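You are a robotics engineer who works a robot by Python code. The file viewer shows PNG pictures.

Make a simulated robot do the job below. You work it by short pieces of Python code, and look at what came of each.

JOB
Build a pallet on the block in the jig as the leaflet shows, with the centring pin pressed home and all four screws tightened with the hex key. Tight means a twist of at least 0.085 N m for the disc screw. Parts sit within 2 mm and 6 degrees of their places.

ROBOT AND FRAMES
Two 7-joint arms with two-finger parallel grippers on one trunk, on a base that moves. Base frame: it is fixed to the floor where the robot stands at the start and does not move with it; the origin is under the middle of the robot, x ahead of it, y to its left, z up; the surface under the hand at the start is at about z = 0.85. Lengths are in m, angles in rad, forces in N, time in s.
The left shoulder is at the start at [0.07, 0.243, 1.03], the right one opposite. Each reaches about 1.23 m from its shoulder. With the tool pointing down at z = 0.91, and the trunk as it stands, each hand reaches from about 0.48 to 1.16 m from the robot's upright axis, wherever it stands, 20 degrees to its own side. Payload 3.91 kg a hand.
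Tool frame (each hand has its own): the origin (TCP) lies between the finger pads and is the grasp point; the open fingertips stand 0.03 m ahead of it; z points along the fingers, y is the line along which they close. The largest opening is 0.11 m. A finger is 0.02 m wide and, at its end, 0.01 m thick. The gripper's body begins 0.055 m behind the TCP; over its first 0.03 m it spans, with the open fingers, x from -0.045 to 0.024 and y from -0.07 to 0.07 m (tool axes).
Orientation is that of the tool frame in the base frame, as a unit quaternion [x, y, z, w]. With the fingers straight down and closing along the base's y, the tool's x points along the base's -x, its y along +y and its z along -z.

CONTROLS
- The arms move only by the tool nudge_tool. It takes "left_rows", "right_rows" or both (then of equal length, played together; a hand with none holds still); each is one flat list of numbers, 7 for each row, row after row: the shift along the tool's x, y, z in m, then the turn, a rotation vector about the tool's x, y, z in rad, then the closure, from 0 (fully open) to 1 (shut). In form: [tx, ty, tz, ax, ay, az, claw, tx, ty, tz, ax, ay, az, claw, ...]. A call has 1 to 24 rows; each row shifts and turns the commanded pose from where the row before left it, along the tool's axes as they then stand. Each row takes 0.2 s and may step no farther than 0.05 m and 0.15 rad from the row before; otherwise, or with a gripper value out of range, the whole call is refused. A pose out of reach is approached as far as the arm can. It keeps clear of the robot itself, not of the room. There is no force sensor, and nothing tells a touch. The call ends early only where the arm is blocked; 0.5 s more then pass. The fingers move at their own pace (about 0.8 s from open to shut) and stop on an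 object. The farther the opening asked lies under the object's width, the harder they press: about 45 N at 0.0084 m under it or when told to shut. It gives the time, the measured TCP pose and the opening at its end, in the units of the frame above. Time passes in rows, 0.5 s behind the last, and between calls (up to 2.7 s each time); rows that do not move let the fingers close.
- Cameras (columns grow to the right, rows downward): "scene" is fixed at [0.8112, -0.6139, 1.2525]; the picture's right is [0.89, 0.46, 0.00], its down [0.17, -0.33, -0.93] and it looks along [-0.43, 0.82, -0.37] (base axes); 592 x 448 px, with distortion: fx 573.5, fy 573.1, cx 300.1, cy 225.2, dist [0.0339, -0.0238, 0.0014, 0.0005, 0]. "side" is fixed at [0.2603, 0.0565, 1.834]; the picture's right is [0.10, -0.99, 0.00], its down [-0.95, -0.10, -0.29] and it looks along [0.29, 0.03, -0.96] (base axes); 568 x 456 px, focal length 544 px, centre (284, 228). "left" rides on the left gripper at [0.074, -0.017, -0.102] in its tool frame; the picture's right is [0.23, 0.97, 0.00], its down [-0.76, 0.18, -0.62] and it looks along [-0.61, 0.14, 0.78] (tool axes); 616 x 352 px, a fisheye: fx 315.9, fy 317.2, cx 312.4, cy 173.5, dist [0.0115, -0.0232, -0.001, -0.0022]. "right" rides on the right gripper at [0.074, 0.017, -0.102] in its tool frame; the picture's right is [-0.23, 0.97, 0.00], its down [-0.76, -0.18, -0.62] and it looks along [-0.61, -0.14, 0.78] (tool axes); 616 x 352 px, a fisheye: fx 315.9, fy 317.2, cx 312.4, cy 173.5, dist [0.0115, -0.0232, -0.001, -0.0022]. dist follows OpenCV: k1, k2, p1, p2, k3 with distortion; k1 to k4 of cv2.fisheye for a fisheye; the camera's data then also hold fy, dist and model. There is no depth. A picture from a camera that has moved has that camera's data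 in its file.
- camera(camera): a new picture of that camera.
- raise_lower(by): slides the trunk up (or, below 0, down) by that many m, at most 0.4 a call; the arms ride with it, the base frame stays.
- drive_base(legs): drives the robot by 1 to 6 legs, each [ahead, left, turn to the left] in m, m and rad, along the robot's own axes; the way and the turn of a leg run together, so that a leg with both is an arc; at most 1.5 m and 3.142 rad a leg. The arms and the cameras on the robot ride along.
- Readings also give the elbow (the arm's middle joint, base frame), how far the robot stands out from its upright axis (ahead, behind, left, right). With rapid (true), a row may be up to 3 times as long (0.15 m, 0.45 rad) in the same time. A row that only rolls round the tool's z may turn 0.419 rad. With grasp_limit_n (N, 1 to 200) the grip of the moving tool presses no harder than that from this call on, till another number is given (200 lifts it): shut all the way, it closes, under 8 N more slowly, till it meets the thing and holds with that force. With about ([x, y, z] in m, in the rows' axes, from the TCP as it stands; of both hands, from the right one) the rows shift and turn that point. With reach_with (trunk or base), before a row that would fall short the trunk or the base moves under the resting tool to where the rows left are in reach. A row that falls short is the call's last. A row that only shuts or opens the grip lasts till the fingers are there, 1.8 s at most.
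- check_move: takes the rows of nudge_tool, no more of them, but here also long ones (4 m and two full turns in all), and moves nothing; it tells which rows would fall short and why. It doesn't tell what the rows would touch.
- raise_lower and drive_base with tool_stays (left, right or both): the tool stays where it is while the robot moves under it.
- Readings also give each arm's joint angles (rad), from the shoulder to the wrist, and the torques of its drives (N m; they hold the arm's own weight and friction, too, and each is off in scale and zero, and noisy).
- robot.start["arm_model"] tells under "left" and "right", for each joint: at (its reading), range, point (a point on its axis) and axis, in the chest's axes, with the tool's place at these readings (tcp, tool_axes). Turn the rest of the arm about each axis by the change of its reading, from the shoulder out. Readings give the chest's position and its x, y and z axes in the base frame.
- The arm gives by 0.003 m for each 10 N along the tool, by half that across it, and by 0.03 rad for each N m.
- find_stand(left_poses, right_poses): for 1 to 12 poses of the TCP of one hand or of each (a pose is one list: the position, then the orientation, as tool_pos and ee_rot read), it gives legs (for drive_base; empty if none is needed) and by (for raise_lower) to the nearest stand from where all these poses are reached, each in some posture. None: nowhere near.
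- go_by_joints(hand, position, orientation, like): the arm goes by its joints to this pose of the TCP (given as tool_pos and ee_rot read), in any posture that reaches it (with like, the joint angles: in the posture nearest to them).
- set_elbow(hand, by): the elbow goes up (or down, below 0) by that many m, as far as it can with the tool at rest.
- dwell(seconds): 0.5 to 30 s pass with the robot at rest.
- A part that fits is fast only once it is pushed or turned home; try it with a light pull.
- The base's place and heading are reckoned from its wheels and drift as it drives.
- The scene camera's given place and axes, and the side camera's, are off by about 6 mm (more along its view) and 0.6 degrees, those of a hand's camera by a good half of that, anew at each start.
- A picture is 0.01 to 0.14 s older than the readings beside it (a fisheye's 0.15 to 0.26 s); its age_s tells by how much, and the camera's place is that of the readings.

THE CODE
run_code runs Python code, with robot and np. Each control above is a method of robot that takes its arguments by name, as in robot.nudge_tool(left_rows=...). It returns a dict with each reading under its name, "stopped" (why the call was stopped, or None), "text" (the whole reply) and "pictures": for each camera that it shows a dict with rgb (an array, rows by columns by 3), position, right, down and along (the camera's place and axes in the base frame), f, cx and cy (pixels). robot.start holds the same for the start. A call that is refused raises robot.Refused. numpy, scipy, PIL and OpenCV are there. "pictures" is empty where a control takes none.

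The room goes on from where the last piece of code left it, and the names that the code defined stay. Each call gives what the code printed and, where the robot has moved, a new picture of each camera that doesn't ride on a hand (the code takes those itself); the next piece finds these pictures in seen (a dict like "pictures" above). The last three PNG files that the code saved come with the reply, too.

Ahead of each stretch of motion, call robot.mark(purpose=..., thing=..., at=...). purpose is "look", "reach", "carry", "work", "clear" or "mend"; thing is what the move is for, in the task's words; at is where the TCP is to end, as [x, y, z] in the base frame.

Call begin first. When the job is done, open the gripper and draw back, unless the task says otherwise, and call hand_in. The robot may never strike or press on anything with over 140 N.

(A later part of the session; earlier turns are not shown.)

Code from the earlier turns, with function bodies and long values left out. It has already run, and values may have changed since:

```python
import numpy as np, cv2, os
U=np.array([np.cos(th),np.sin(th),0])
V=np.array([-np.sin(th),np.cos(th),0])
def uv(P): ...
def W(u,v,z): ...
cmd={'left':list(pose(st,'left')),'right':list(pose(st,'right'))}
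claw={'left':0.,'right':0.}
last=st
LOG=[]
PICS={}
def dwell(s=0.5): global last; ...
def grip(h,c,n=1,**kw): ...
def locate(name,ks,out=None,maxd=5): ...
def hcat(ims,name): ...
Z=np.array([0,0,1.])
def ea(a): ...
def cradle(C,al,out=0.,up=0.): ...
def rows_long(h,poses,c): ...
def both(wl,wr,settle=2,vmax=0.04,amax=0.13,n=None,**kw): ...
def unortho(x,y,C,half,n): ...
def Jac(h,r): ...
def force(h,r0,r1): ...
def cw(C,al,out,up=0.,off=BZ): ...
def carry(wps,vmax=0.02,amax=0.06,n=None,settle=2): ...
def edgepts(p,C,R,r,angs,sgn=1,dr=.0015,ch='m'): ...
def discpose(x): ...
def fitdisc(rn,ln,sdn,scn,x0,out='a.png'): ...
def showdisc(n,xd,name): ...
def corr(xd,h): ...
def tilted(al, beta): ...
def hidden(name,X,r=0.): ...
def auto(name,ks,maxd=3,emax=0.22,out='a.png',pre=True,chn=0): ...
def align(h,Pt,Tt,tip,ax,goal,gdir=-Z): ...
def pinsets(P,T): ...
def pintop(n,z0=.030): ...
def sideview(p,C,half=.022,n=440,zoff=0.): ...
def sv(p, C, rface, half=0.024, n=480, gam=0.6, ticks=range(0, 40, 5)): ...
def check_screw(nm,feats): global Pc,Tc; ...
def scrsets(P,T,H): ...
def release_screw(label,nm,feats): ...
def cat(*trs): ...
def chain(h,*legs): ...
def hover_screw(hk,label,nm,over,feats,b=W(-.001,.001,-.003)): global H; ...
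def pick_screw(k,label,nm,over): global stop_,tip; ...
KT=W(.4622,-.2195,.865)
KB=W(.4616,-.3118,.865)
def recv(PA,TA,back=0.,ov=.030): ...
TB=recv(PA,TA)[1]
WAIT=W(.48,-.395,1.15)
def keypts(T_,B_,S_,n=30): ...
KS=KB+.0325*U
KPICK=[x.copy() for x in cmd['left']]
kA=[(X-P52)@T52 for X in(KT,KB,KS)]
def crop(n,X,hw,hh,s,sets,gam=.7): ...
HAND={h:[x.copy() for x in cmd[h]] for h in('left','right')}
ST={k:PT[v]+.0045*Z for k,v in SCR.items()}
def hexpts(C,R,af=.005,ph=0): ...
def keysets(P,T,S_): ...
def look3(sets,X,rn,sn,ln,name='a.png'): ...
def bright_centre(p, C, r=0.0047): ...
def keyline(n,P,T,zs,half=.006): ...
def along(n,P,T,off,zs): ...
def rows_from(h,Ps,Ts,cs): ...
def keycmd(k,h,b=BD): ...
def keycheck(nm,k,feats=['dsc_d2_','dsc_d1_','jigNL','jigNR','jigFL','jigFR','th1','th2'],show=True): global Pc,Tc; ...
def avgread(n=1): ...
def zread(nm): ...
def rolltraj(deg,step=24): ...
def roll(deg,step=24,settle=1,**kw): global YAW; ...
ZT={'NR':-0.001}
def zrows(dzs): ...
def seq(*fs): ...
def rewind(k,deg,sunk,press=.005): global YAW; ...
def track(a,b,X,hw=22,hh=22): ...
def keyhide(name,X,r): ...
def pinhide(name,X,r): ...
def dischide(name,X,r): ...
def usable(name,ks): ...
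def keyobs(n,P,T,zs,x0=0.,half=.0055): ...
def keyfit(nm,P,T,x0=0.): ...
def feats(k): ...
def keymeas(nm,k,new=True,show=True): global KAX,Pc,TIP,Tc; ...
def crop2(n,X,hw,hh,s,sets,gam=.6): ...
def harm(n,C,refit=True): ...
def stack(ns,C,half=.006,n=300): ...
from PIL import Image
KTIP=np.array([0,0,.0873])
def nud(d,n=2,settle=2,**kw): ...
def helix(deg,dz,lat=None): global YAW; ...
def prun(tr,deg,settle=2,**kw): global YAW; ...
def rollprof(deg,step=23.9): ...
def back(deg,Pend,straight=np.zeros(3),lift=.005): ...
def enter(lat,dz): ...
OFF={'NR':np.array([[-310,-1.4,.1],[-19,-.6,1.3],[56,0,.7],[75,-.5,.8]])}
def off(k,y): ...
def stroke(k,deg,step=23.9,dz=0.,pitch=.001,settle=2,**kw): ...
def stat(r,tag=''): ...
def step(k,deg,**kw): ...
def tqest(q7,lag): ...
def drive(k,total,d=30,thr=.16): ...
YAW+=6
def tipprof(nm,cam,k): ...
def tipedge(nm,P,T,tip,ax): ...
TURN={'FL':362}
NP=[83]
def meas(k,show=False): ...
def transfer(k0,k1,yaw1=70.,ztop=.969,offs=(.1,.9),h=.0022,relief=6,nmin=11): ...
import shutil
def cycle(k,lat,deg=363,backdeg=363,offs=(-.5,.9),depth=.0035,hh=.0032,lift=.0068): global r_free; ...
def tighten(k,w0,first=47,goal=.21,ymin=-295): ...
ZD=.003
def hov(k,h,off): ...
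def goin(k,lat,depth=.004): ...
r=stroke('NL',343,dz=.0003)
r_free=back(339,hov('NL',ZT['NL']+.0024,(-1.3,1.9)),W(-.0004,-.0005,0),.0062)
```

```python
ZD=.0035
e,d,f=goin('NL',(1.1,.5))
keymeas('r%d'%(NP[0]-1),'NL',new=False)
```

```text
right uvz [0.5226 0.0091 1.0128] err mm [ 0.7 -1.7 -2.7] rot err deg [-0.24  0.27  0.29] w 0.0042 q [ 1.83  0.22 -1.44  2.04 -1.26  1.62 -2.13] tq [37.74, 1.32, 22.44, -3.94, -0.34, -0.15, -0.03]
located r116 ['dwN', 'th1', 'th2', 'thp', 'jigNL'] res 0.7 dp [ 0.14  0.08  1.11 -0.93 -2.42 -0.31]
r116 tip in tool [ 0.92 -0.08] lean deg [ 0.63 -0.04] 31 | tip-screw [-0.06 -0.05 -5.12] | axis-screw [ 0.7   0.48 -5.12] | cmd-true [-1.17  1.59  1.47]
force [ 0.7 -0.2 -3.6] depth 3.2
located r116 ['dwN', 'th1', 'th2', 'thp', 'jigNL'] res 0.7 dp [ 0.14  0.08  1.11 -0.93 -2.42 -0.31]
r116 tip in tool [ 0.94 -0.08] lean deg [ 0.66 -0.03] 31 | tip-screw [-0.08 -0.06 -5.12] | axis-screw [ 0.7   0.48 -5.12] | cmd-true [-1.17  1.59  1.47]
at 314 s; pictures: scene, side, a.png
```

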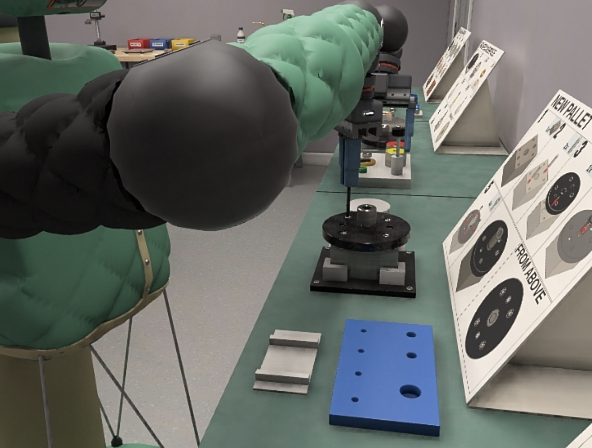

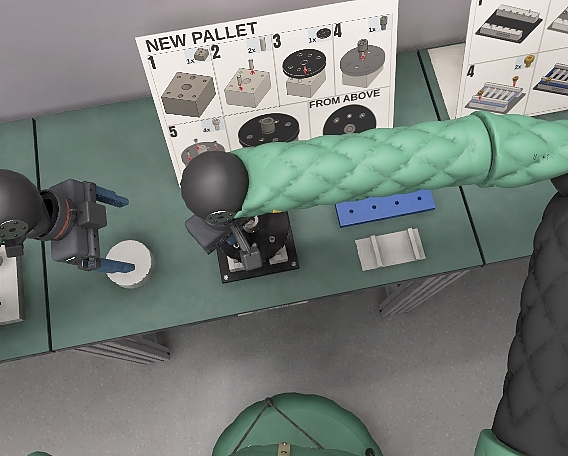

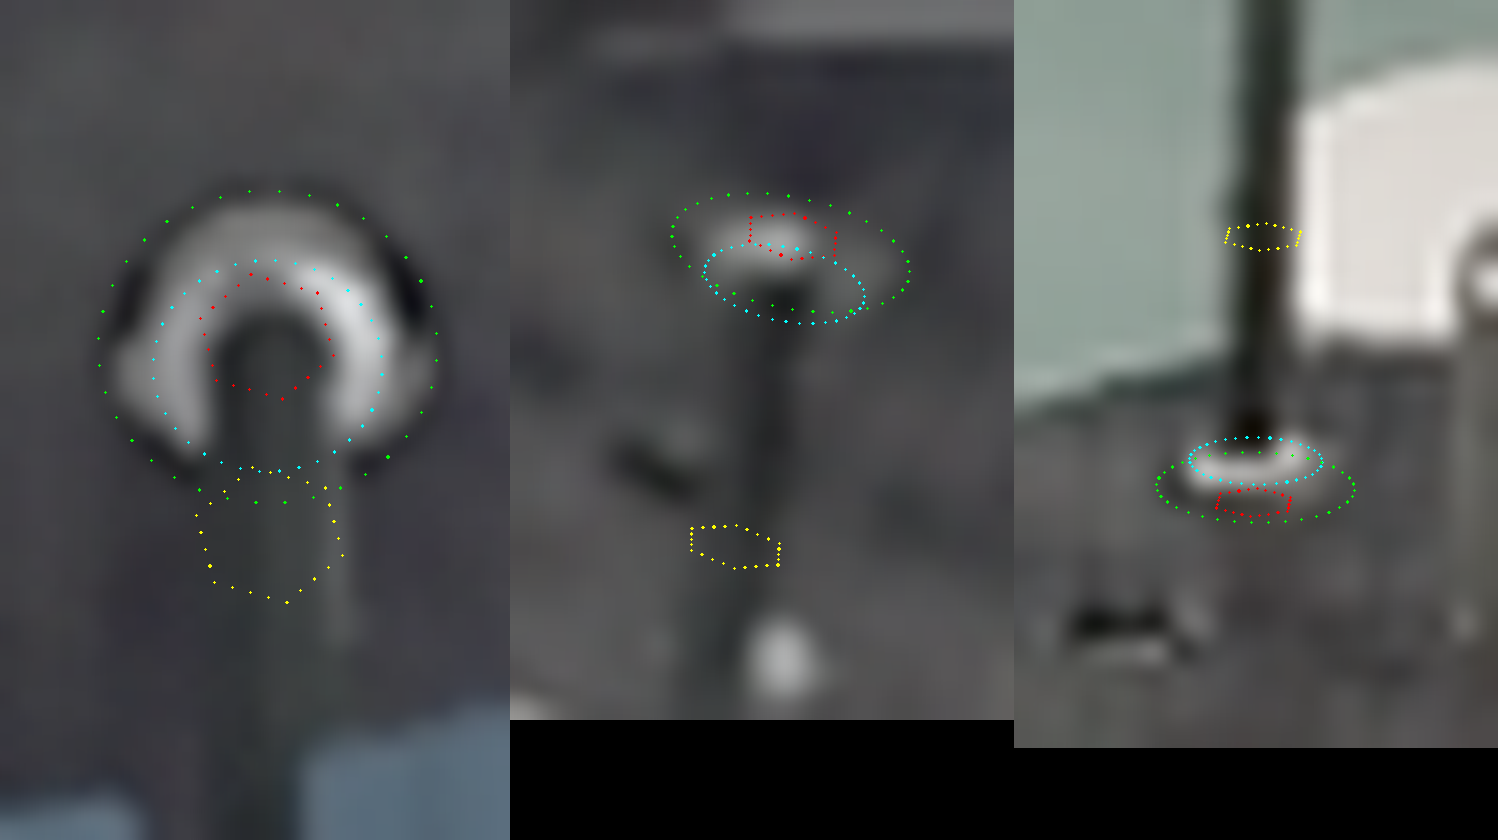

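```python
r=stroke('NL',339); stat(r,'NL'); TURN['NL']+=336; ZT['NL']=-TURN['NL']/360e3
e=meas('NL',True); shutil.copy('a.png','b.png')
if ZT['NL']*1e3-e[2]>2.6:
    ZD=.0038
    r_free=back(363,hov('NL',ZT['NL']+.0026,(-.9,1.9)),np.zeros(3),.0072)
    e=meas('NL',True)
```

```text
right uvz [0.5216 0.0074 1.0121] err mm [ 1.5 -2.1 -2.5] rot err deg [ 0.83  0.   -0.02] w 0.0042 q [ 2.76 -0.07 -2.28  2.05 -0.33  0.8   3.02] tq [24.66, 10.73, 3.57, -8.48, -0.71, 0.74, -0.03]
NL yaw -292 tq7 -0.03 w 0.0042 roll lag -0.02 zerr -2.5
located r117 ['dwN', 'th1', 'jigNL'] res 0.9 dp [ 0.13  0.38  0.71 -2.39 -1.15 -0.01]
r117 tip in tool [-0.01 -0.26] lean deg [-0.52 -0.26] 30 | tip-screw [ 0.62 -0.05 -7.11] | axis-screw [ 0.41  0.11 -7.11] | cmd-true [-1.94  1.76  2.52]
right uvz [0.5229 0.0085 1.0178] err mm [ 1.7 -1.8 -3.9] rot err deg [0.09 0.07 0.45] w 0.0042 q [ 1.79  0.22 -1.4   2.04 -1.29  1.66 -2.54] tq [39.96, 2.13, 24.28, -3.3, 0.04, 0.16, -0.07]
located r118 ['dwN', 'jigNL'] res 1.5 dp [ 1.09  0.02  0.41  1.99 -0.95 -1.04]
r118 tip in tool [1.79 0.4 ] lean deg [0.92 0.19] 37 | tip-screw [ 0.62 -0.75 -0.89] | axis-screw [ 2.01  0.45 -0.88] | cmd-true [-2.8   1.78  3.4 ]
at 323 s; pictures: scene, side, b.png, a.png
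```

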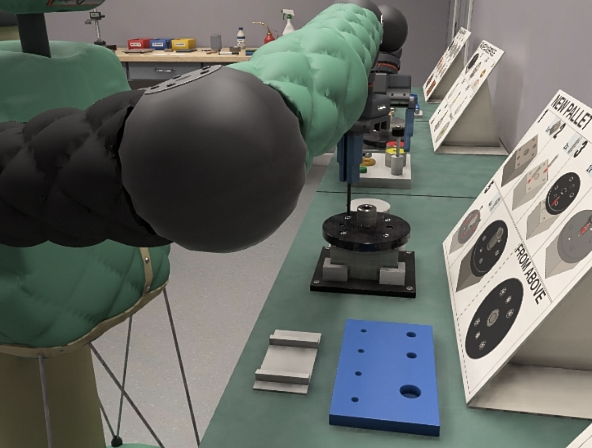

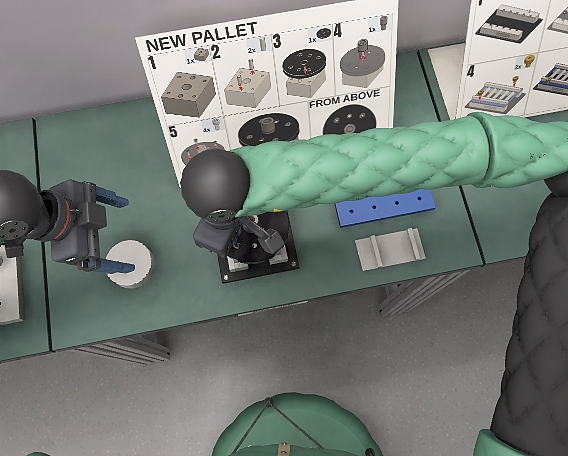

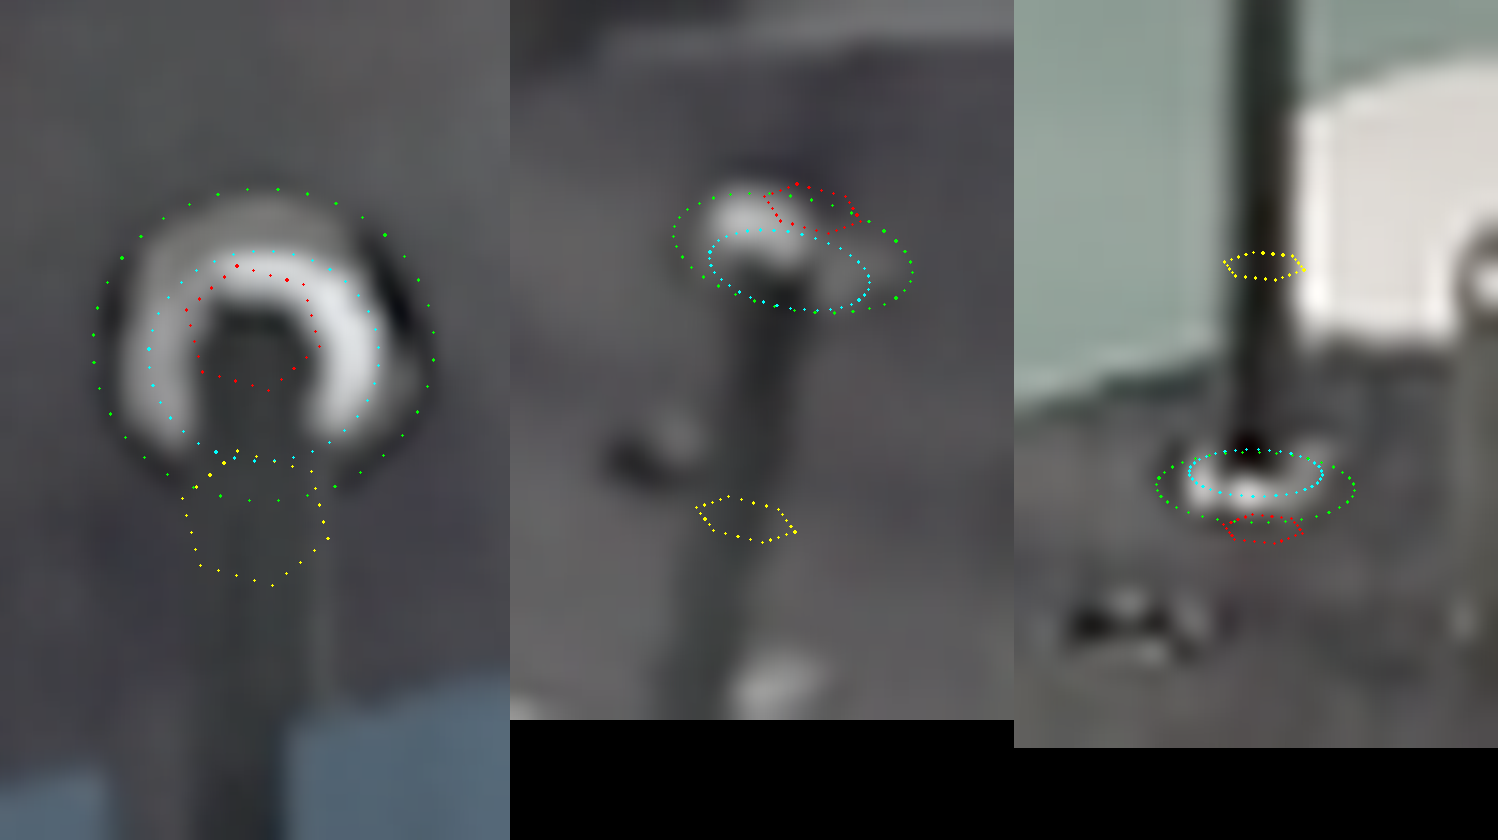

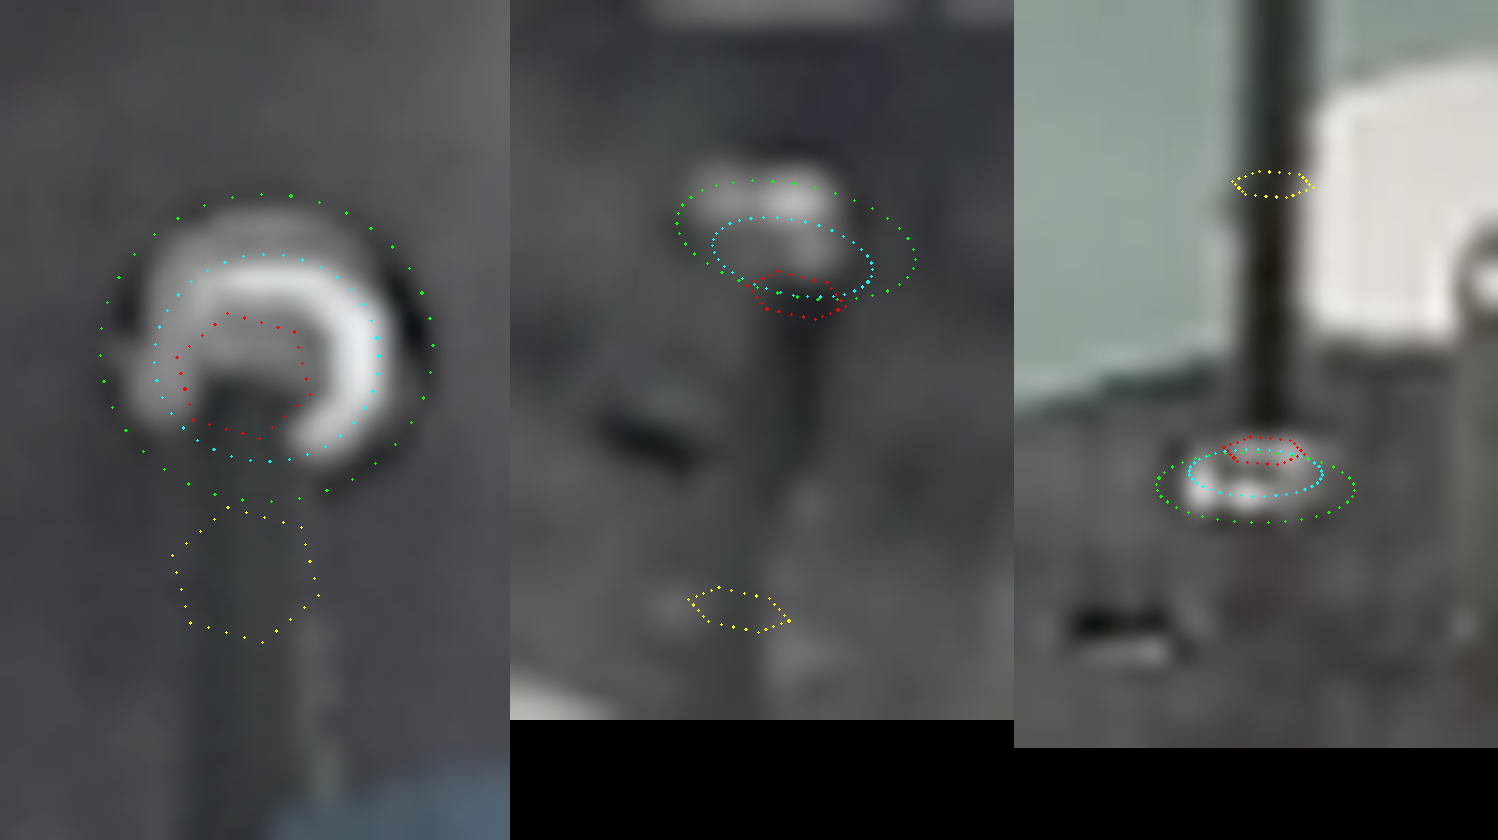

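```python
e,d,f=goin('NL',(-1.1,.1))
if d>2.6 and np.hypot(*e[:2])<1.3:
    r=stroke('NL',363); q7,w,lag=stat(r,'NL'); TURN['NL']+=360; ZT['NL']=-TURN['NL']/360e3
    e=meas('NL',True); shutil.copy('a.png','b.png')
    if q7<.08:
        ZD=.004
        r_free=back(363,hov('NL',ZT['NL']+.0024,(-1.5,1.9)),np.zeros(3),.0072)
        e=meas('NL',True)
else: keymeas('r%d'%(NP[0]-1),'NL',new=False)
```

```text
right uvz [0.5215 0.0081 1.0118] err mm [ 1.3 -2.3 -3.1] rot err deg [-0.    0.    0.36] w 0.0042 q [ 1.79  0.22 -1.41  2.05 -1.3   1.65 -2.53] tq [38.98, 1.13, 23.32, -3.51, -0.14, -0.14, -0.12]
located r119 ['th1', 'jigNL'] res 0.4 dp [ 0.27  0.44 -0.09  1.46 -0.06 -0.67]
r119 tip in tool [0.2 0. ] lean deg [0.68 0.09] 31 | tip-screw [-0.31  0.07 -7.28] | axis-screw [-0.19  0.23 -7.28] | cmd-true [-1.73  1.89  2.99]
force [ 1.2  2.2 -2.4] depth 4.4
right uvz [0.5222 0.0085 1.0104] err mm [ 2.1 -0.9 -3.5] rot err deg [ 0.73 -0.06 -0.02] w 0.0042 q [ 2.77 -0.07 -2.28  2.05 -0.32  0.8   3.02] tq [22.07, 10.81, 2.19, -8.37, -0.84, 0.56, -0.13]
NL yaw -292 tq7 -0.13 w 0.0042 roll lag -0.02 zerr -3.5
located r120 ['dwN', 'th1', 'jigNL'] res 0.9 dp [-0.07  0.02  0.83 -2.91 -1.24  0.53]
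r120 tip in tool [ 0.6  -0.13] lean deg [-0.19 -0.14] 31 | tip-screw [ 0.6  -0.02 -8.4 ] | axis-screw [ 0.88  0.52 -8.39] | cmd-true [-2.33  1.25  3.1 ]
right uvz [0.5213 0.0084 1.0167] err mm [ 0.7 -2.  -4. ] rot err deg [-0.07  0.09  0.29] w 0.0042 q [ 1.8   0.22 -1.4   2.04 -1.28  1.66 -2.53] tq [35.67, 1.19, 24.59, -3.54, -0.12, 0.14, -0.15]
located r121 ['dwN', 'jigNL'] res 1.1 dp [0.51 0.94 0.47 0.39 0.3  1.33]
r121 tip in tool [2.15 0.44] lean deg [1.54 0.27] 31 | tip-screw [-1.15 -0.78 -1.68] | axis-screw [ 0.48  0.69 -1.69] | cmd-true [-2.13  1.29  3.2 ]
at 333 s; pictures: scene, side, b.png, a.png
```

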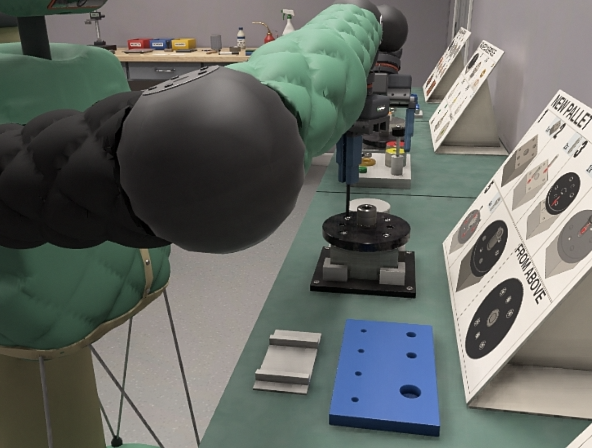

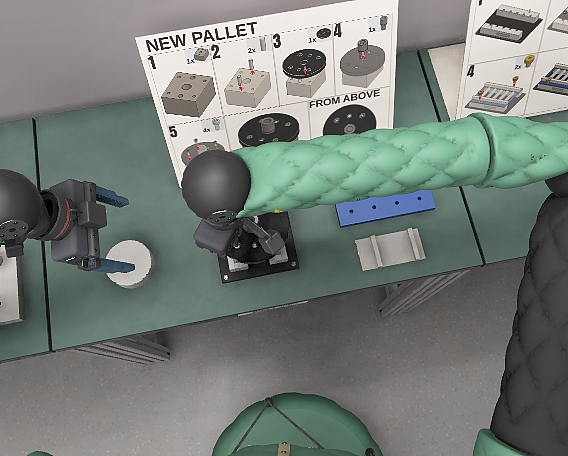

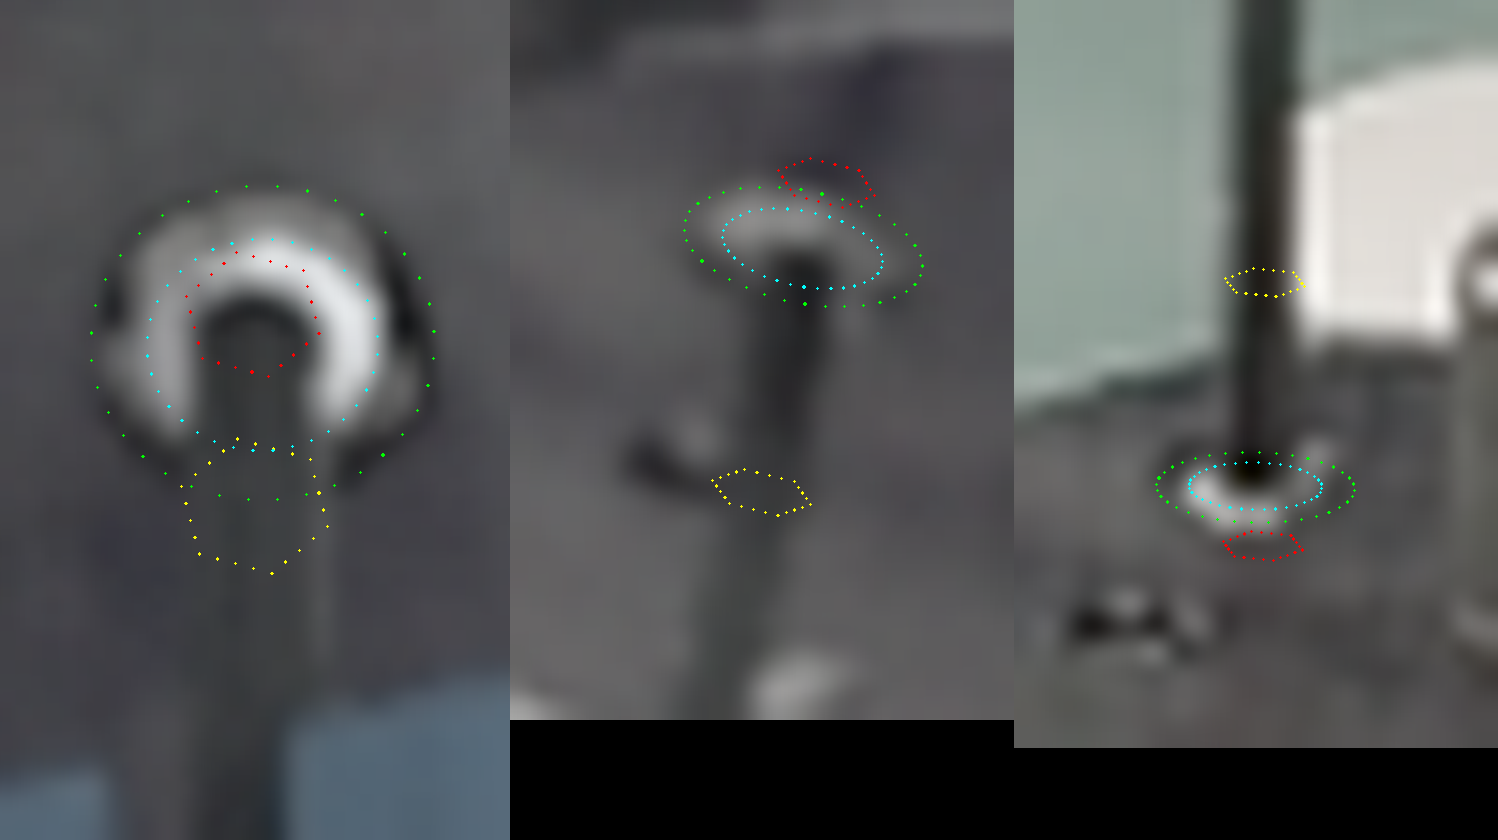

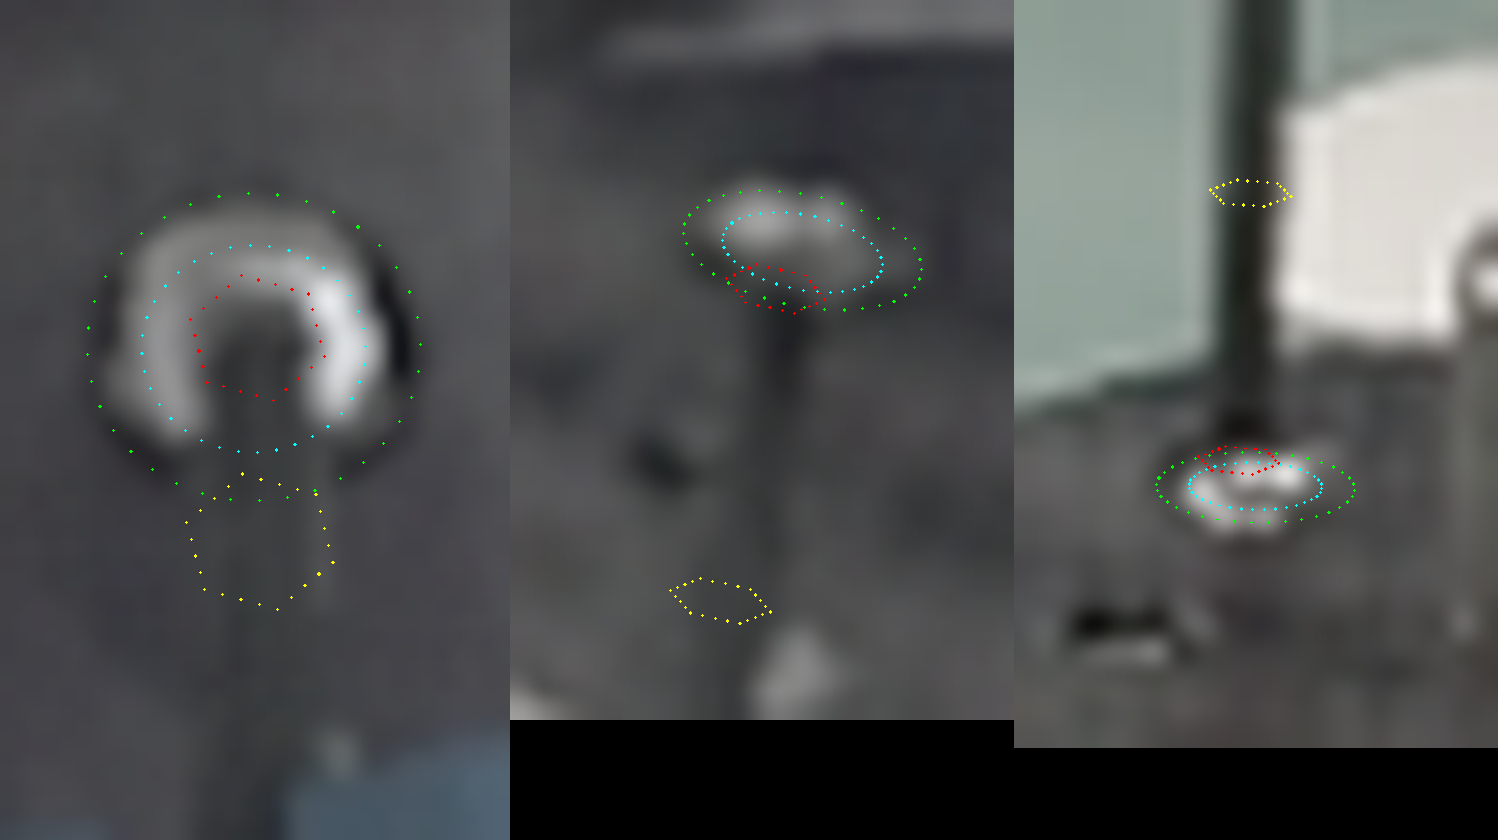

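```python
e,d,f=goin('NL',(.3,-.1),depth=.0039)
keymeas('r%d'%(NP[0]-1),'NL',new=False)
def tighten(k,w0,first=47,goal=.21,ymin=-295):
    d=first
    while YAW-d>ymin:
        r=step(k,d); TURN[k]+=d; q7,w,lag=stat(r,k)
        if r['stopped']: return 'stopped'
        S=[(q7,w,lag)]
        if q7>.03 or w>w0+.0002:
            S+=[stat(dwell(.5),'  rest') for i in range(3)]
            tq=np.mean([s[0] for s in S])+.125
            print('  => turn %.0f torque %.2f'%(TURN[k],tq))
            if tq>goal or w>w0+.0005: return 'tight'
        d=22
    return 'range'
if d>2.8 and np.hypot(*e[:2])<1.3:
    TURN['NL']-=3; print(tighten('NL',.0042,first=115))
```

```text
right uvz [0.5224 0.0076 1.0104] err mm [ 1.4 -2.6 -3.8] rot err deg [0.12 0.23 0.29] w 0.0042 q [ 1.79  0.22 -1.41  2.04 -1.29  1.65 -2.53] tq [39.09, 2.79, 23.88, -3.45, -0.12, 0.3, -0.16]
located r122 ['th1', 'jigNL'] res 0.5 dp [-0.08  0.58  0.71  0.24 -0.48  0.2 ]
r122 tip in tool [ 0.17 -0.26] lean deg [-0.72 -0.21] 32 | tip-screw [ 0.57  0.3  -8.21] | axis-screw [ 0.46  0.59 -8.21] | cmd-true [-1.9   1.6   3.22]
force [-1.2 -4.1  3.1] depth 4.3
located r122 ['th1', 'jigNL'] res 0.5 dp [-0.08  0.58  0.71  0.24 -0.48  0.2 ]
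r122 tip in tool [ 0.18 -0.26] lean deg [-0.67 -0.24] 32 | tip-screw [ 0.57  0.29 -8.21] | axis-screw [ 0.46  0.59 -8.21] | cmd-true [-1.9   1.6   3.22]
NL yaw -44 tq7 0.09 w 0.0042 roll lag 0.31 zerr -3.2
  rest yaw -44 tq7 -0.04 w 0.0042 roll lag 0.46 zerr -3.2
  rest yaw -44 tq7 -0.05 w 0.0042 roll lag 0.46 zerr -3.2
  rest yaw -44 tq7 -0.04 w 0.0042 roll lag 0.46 zerr -3.2
  => turn 1511 torque 0.11
NL yaw -66 tq7 0.20 w 0.0041 roll lag 0.65 zerr -3.2
  rest yaw -66 tq7 0.02 w 0.0041 roll lag 0.59 zerr -3.2
  rest yaw -66 tq7 0.00 w 0.0041 roll lag 0.50 zerr -3.2
  rest yaw -66 tq7 -0.09 w 0.0041 roll lag 0.50 zerr -3.2
  => turn 1533 torque 0.16
NL yaw -88 tq7 0.22 w 0.0041 roll lag 0.92 zerr -3.1
  rest yaw -88 tq7 0.00 w 0.0041 roll lag 0.59 zerr -3.1
  rest yaw -88 tq7 0.05 w 0.0041 roll lag 0.43 zerr -3.1
  rest yaw -88 tq7 0.05 w 0.0041 roll lag 0.43 zerr -3.1
  => turn 1555 torque 0.21
NL yaw -110 tq7 0.35 w 0.0042 roll lag 0.78 zerr -2.1
  rest yaw -110 tq7 0.22 w 0.0042 roll lag 0.62 zerr -2.1
  rest yaw -110 tq7 0.11 w 0.0042 roll lag 0.46 zerr -2.1
  rest yaw -110 tq7 0.18 w 0.0042 roll lag 0.46 zerr -2.1
  => turn 1577 torque 0.34
tight
at 343 s; pictures: scene, side, a.png
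```

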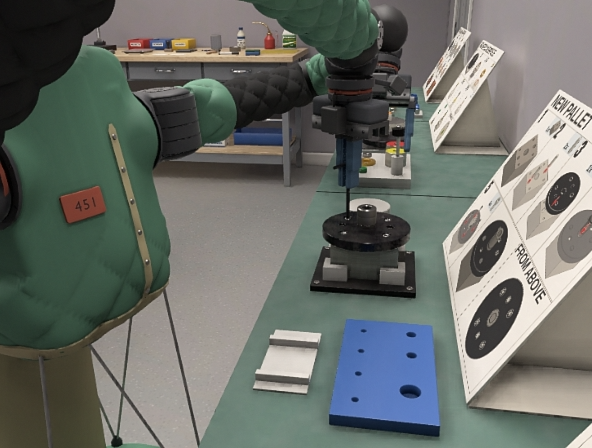

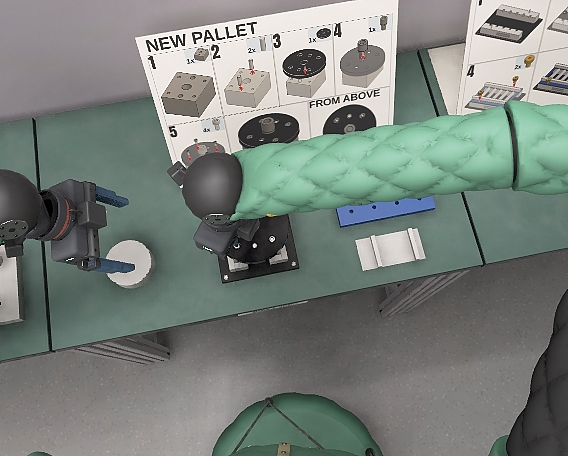

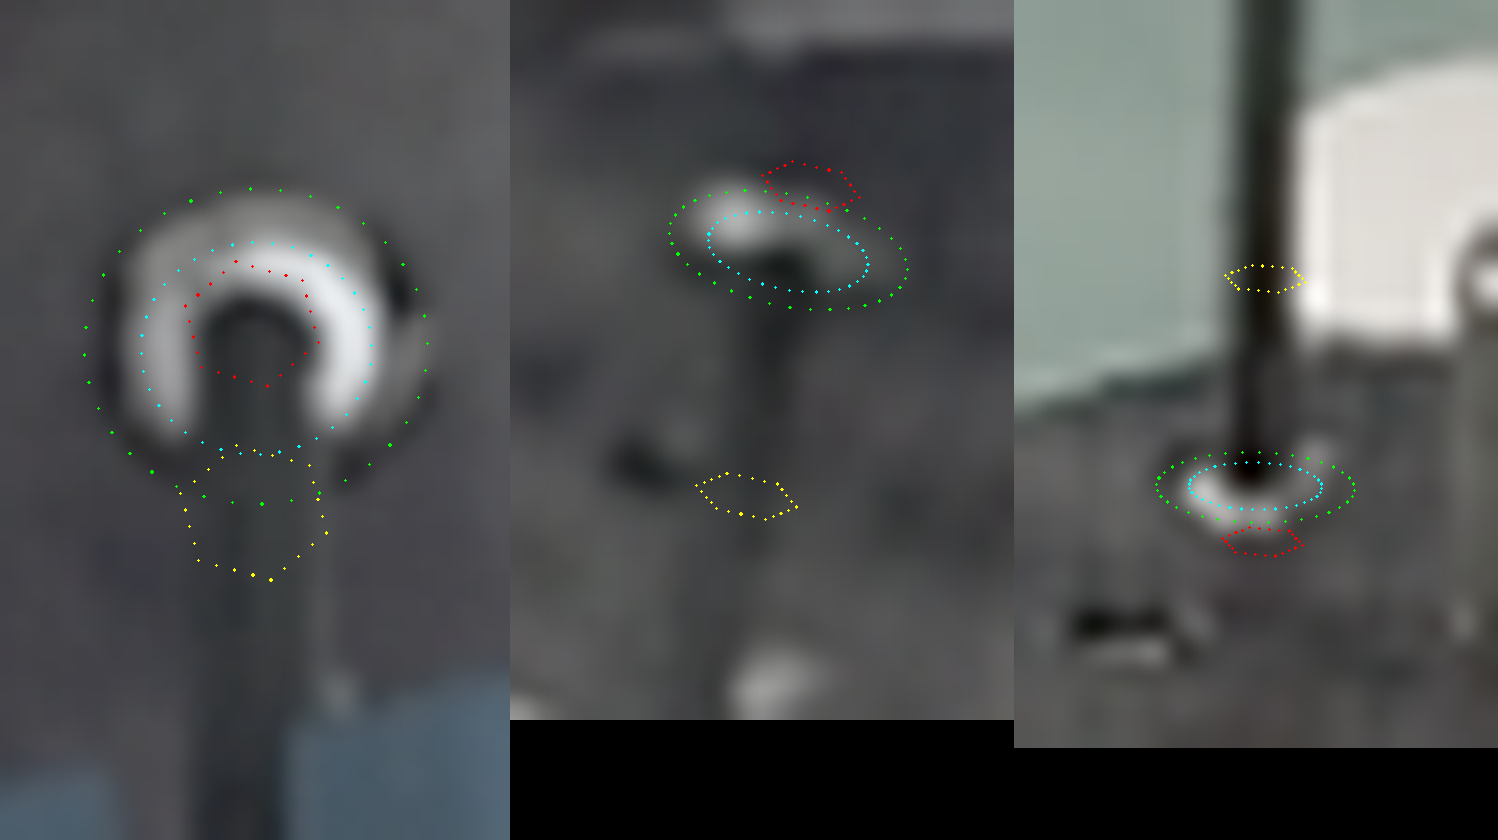

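```python
ZT['NL']=-.0043; e=meas('NL',True)
np.set_printoptions(suppress=True,precision=4)
B=np.stack([U,V,Z],1)
for nm,(P,T) in [('HANDl',HAND['left']),('HANDr',HAND['right']),('KPICK',KPICK),('cmdl',cmd['left']),('cmdr',cmd['right']),('WAIT',(WAIT,TB))]:
    print(nm,uv(P)); print(B.T@T)
print('kA',kA); print(uv(np.array([KT,KB,KS])), claw, last['left_joint angles'], last['left_elbow'], last['right_elbow'], last['left_tool_pos'], cmd['left'][0])
print([k for k in PICS if k[0] in 'lr'][-140:-60] if False else list(PICS)[:260])
```

```text
located r123 ['dwF', 'th1', 'th2', 'thp', 'jigNL'] res 1.4 dp [ 0.07  0.23 -0.89 -1.23  1.03 -1.09]
r123 tip in tool [-1.64  0.22] lean deg [-0.76  0.56] 37 | tip-screw [-0.7  -0.19 -8.81] | axis-screw [ 0.11  1.24 -8.81] | cmd-true [-1.95  0.5   3.32]
HANDl [[ 0.47 -0.22  1.09]]
[[ 0.      1.     -0.    ]
 [ 0.5736 -0.     -0.8192]
 [-0.8192  0.     -0.5736]]
HANDr [[ 0.4695 -0.2644  1.1175]]
[[-1.     -0.     -0.005 ]
 [-0.0029  0.8209  0.5711]
 [ 0.0041  0.5711 -0.8209]]
KPICK [[ 0.4626 -0.2573  0.8858]]
[[ 0.0065  1.     -0.    ]
 [ 1.     -0.0065  0.    ]
 [ 0.     -0.     -1.    ]]
cmdl [[0.557 0.19  1.02 ]]
[[ 0.0311  0.9994 -0.0158]
 [ 0.8905 -0.0349 -0.4537]
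 [-0.454  -0.     -0.891 ]]
cmdr [[0.5205 0.01   1.0137]]
[[ 0.6115  0.7912  0.    ]
 [ 0.7912 -0.6115 -0.    ]
 [ 0.      0.     -1.    ]]
WAIT [[ 0.48  -0.395  1.15 ]]
[[-1.      0.      0.    ]
 [ 0.      0.8192  0.5736]
 [ 0.      0.5736 -0.8192]]
kA [array([0.0387, 0.    , 0.0221]), array([-0.0536,  0.    ,  0.0221]), array([-0.0534,  0.0325,  0.0222])]
[[ 0.4622 -0.2195  0.865 ]
 [ 0.4616 -0.3118  0.865 ]
 [ 0.4941 -0.3118  0.865 ]] {'left': 0.09090909090909083, 'right': 1.0, 'obj': 0.0} [1.672, 1.538, -1.244, 2.402, 2.068, -1.408, -0.377] [0.1226, 0.7792, 1.0448] [0.5199, -0.3273, 1.3201] [0.4726, 0.3493, 1.0222] [0.4729 0.3504 1.02  ]
['scene0', 'side0', 'left0', 'right0', 'r1', 'sc1', 'sd1', 'r2', 'sc2', 'r2b', 'sc2b', 'r3', 'sc3', 'r4', 'r5', 'sc5', 'r6', 'sc6', 'r7', 'sc7', 'r8', 'r9', 'r10', 'r11', 'r12', 'sc12', 'r13', 'sc13', 'r14', 'sc14', 'r15', 'sd15', 'sc15', 'r16', 'l16', 'sc16', 'sd16', 'r17', 'l17', 'r18', 'l18', 'r19', 'l19', 'sc19', 'r20', 'l20', 'sc20', 'sd20', 'r21', 'l21', 'sc21', 'sd21', 'r22', 'l22', 'sc22', 'sd22', 'r23', 'l23', 'sc23', 'sd23', 'r24', 'l24', 'sc24', 'r25', 'sc25', 'r26', 'sc26', 'l26', 'r27', 'sc27', 'l27', 'r28', 'sc28', 'l28', 'r29', 'sc29', 'l29', 'r30', 'sc30', 'l30', 'sc31', 'l31', 'r31', 'sc32', 'l32', 'r32', 'r33', 'sc33', 'r34', 'r35', 'sc35', 'l35', 'r36', 'sc36', 'l36', 'r37', 'r38', 'r39a', 'r39b', 'r40', 'r40s', 'r40l', 'r41', 'r41s', 'r41l', 'r42', 'r42s', 'r42l', 'r43', 'r44a', 'r44b', 'r45', 'r45s', 'r45l', 'r46', 'r46s', 'r46l', 'r47', 'r48a', 'r48b', 'r49', 'r49s', 'r49l', 'r50', 'sc50', 'sd50', 'l51', 'r51', 'sc51', 'l52', 'sc52', 'l53', 'r53', 'sc53', 'sd53', 'l54', 'r54', 'sc54', 'sd54', 'r55', 'r56', 'sc56', 'r57', 'l57', 'sc57', 'sd57', 'r58', 'r58l', 'r58s', 'r59', 'r59l', 'r59s', 'r60', 'r60l', 'r60s',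 'r61', 'r61l', 'r61s', 'r62', 'r62l', 'r62s', 'r63', 'r63l', 'r63s', 'r64', 'r64l', 'r64s', 'r65', 'r65l', 'r65s', 'r66', 'r66l', 'r66s', 'r67', 'r67l', 'r67s', 'r68', 'r68l', 'r68s', 'r69', 'r69l', 'r69s', 'r70', 'r70l', 'r70s', 'r71', 'r71l', 'r71s', 'r72', 'r72l', 'r72s', 'r73', 'r73l', 'r73s', 'r74', 'r74l', 'r74s', 'r75', 'r75l', 'r75s', 'r76', 'r76l', 'r76s', 'r77', 'r77l', 'r77s', 'r78', 'r78l', 'r78s', 'r79', 'r79l', 'r79s', 'r80', 'r80l', 'r80s', 'r81', 'r81l', 'r81s', 'r82', 'r82l', 'r82s', 'r83', 'r83l', 'r83s', 'r84', 'r84l', 'r84s', 'r85', 'r85l', 'r85s', 'r86', 'r86l', 'r86s', 'r87', 'r87l', 'r87s', 'r88', 'r88l', 'r88s', 'r89', 'r89l', 'r89s', 'r90', 'r90l', 'r90s', 'r91', 'r91l', 'r91s', 'r92', 'r92l', 'r92s', 'r93', 'r93l', 'r93s', 'r94', 'r94l', 'r94s', 'r95', 'r95l', 'r95s']
at 343 s; pictures: a.png
```

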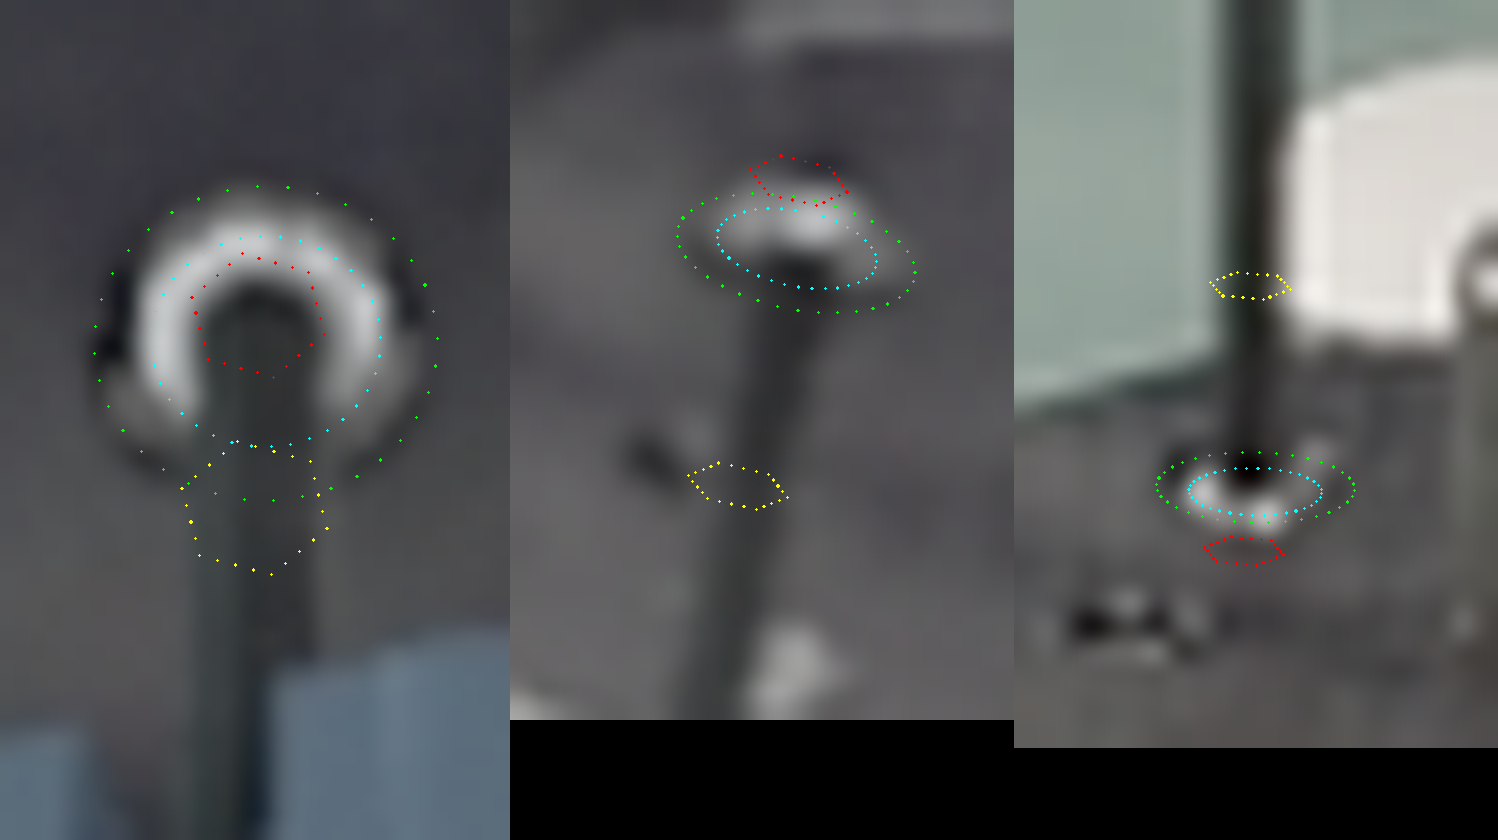

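```python
def tile(names,out,s=1.5):
    ims=[Image.fromarray(np.asarray(PICS[n]['rgb']).astype(np.uint8)) for n in names]
    ims=[i.resize((int(i.width*s),int(i.height*s)),Image.LANCZOS) for i in ims]
    Wd=max(ims[0].width+ims[1].width,ims[2].width+ims[3].width); h0=max(ims[0].height,ims[1].height)
    o=Image.new('RGB',(Wd,h0+max(ims[2].height,ims[3].height))); o.paste(ims[0],(0,0)); o.paste(ims[1],(ims[0].width,0)); o.paste(ims[2],(0,h0)); o.paste(ims[3],(ims[2].width,h0)); o.save(out)
tile(['sc54','sd54','l54','r54'],'a.png',1.4)
tile(['sc52','sc50','l52','l51'],'b.png',1.4)
for i,(r,c) in enumerate(LOG):
    if 105<r['t']<128:
        print(i,round(r['t'],1),'L',uv(np.array(r['left_tool_pos']))[0],r['left_width'],np.round(r['left_joint angles'],2),'R',uv(np.array(r['right_tool_pos']))[0],r['right_width'],np.round(r['right_joint angles'],2), np.round(r['chest position'],3))
print(last['chest position'])
```

```text
58 108.9 L [ 0.4609 -0.2583  0.9186] 0.0247 [ 1.87  0.34 -1.67  2.14  1.8  -1.42  0.5 ] R [ 0.4796 -0.3951  1.1503] 0.0242 [ 1.84  1.1  -1.3   2.05 -0.77  1.52 -2.34] [ 0.009 -0.004  1.028]
59 110.5 L [ 0.4625 -0.2581  0.8874] 0.0162 [ 1.84  0.34 -1.71  2.15  1.74 -1.39  0.51] R [ 0.4789 -0.3954  1.15  ] 0.0242 [ 1.84  1.1  -1.3   2.05 -0.77  1.52 -2.34] [ 0.009 -0.002  1.029]
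60 111.4 L [ 0.4625 -0.2583  0.8861] 0.0045 [ 1.84  0.34 -1.71  2.15  1.75 -1.4   0.51] R [ 0.4791 -0.3954  1.15  ] 0.0242 [ 1.84  1.1  -1.3   2.05 -0.77  1.52 -2.34] [ 0.009 -0.002  1.029]
61 114.1 L [ 0.4686 -0.2187  1.0914] 0.0045 [ 1.78  0.73 -1.35  2.39  1.46 -0.84  0.6 ] R [ 0.4688 -0.2974  1.1597] 0.0219 [ 1.87  0.99 -1.29  2.13 -0.79  1.4  -2.17] [ 0.008 -0.001  1.031]
62 116.2 L [ 0.4687 -0.2187  1.0912] 0.0045 [ 1.79  0.73 -1.35  2.39  1.46 -0.85  0.59] R [ 0.4697 -0.2655  1.1191] 0.0161 [ 1.84  0.96 -1.33  2.19 -0.84  1.32 -2.14] [ 0.008 -0.     1.029]
63 117.2 L [ 0.4687 -0.2183  1.0913] 0.0045 [ 1.79  0.73 -1.35  2.39  1.46 -0.85  0.59] R [ 0.4693 -0.2652  1.1195] 0.0044 [ 1.84  0.96 -1.33  2.19 -0.84  1.33 -2.13] [ 0.008 -0.     1.029]
64 118.0 L [ 0.4685 -0.2188  1.091 ] 0.0254 [ 1.79  0.73 -1.35  2.39  1.46 -0.85  0.59] R [ 0.4699 -0.2653  1.1192] 0.0044 [ 1.84  0.96 -1.32  2.19 -0.84  1.32 -2.14] [ 0.008 -0.     1.029]
65 122.4 L [0.5557 0.1872 1.0222] 0.0996 [ 1.67  1.54 -1.25  2.4   2.07 -1.41 -0.38] R [ 0.5204 -0.054   1.0295] 0.0044 [ 2.02  0.36 -1.6   2.09 -1.15  1.48 -1.74] [0.008 0.004 1.029]
66 124.3 L [0.556  0.1885 1.0213] 0.0996 [ 1.67  1.54 -1.25  2.4   2.07 -1.41 -0.38] R [ 0.5198 -0.0541  1.0204] 0.0044 [ 1.9   0.35 -1.5   2.1  -1.22  1.57 -2.57] [0.008 0.005 1.028]
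67 125.4 L [0.5561 0.1886 1.0213] 0.0996 [ 1.67  1.54 -1.25  2.4   2.07 -1.41 -0.38] R [ 0.519  -0.0555  1.0189] 0.0044 [ 1.9   0.36 -1.5   2.1  -1.23  1.56 -2.57] [0.008 0.005 1.028]
68 125.8 L [0.556  0.1883 1.0216] 0.0996 [ 1.67  1.54 -1.25  2.4   2.07 -1.41 -0.38] R [ 0.519  -0.0553  1.0189] 0.0044 [ 1.91  0.36 -1.51  2.1  -1.22  1.56 -2.57] [0.008 0.005 1.029]
69 127.7 L [0.556  0.1886 1.0213] 0.0996 [ 1.67  1.54 -1.25  2.4   2.07 -1.41 -0.38] R [ 0.5194 -0.0536  1.0184] 0.0044 [ 2.05  0.36 -1.65  2.1  -1.14  1.42 -1.37] [0.007 0.004 1.03 ]
[0.0076, 0.0056, 1.0282]
at 343 s; pictures: a.png, b.png
```

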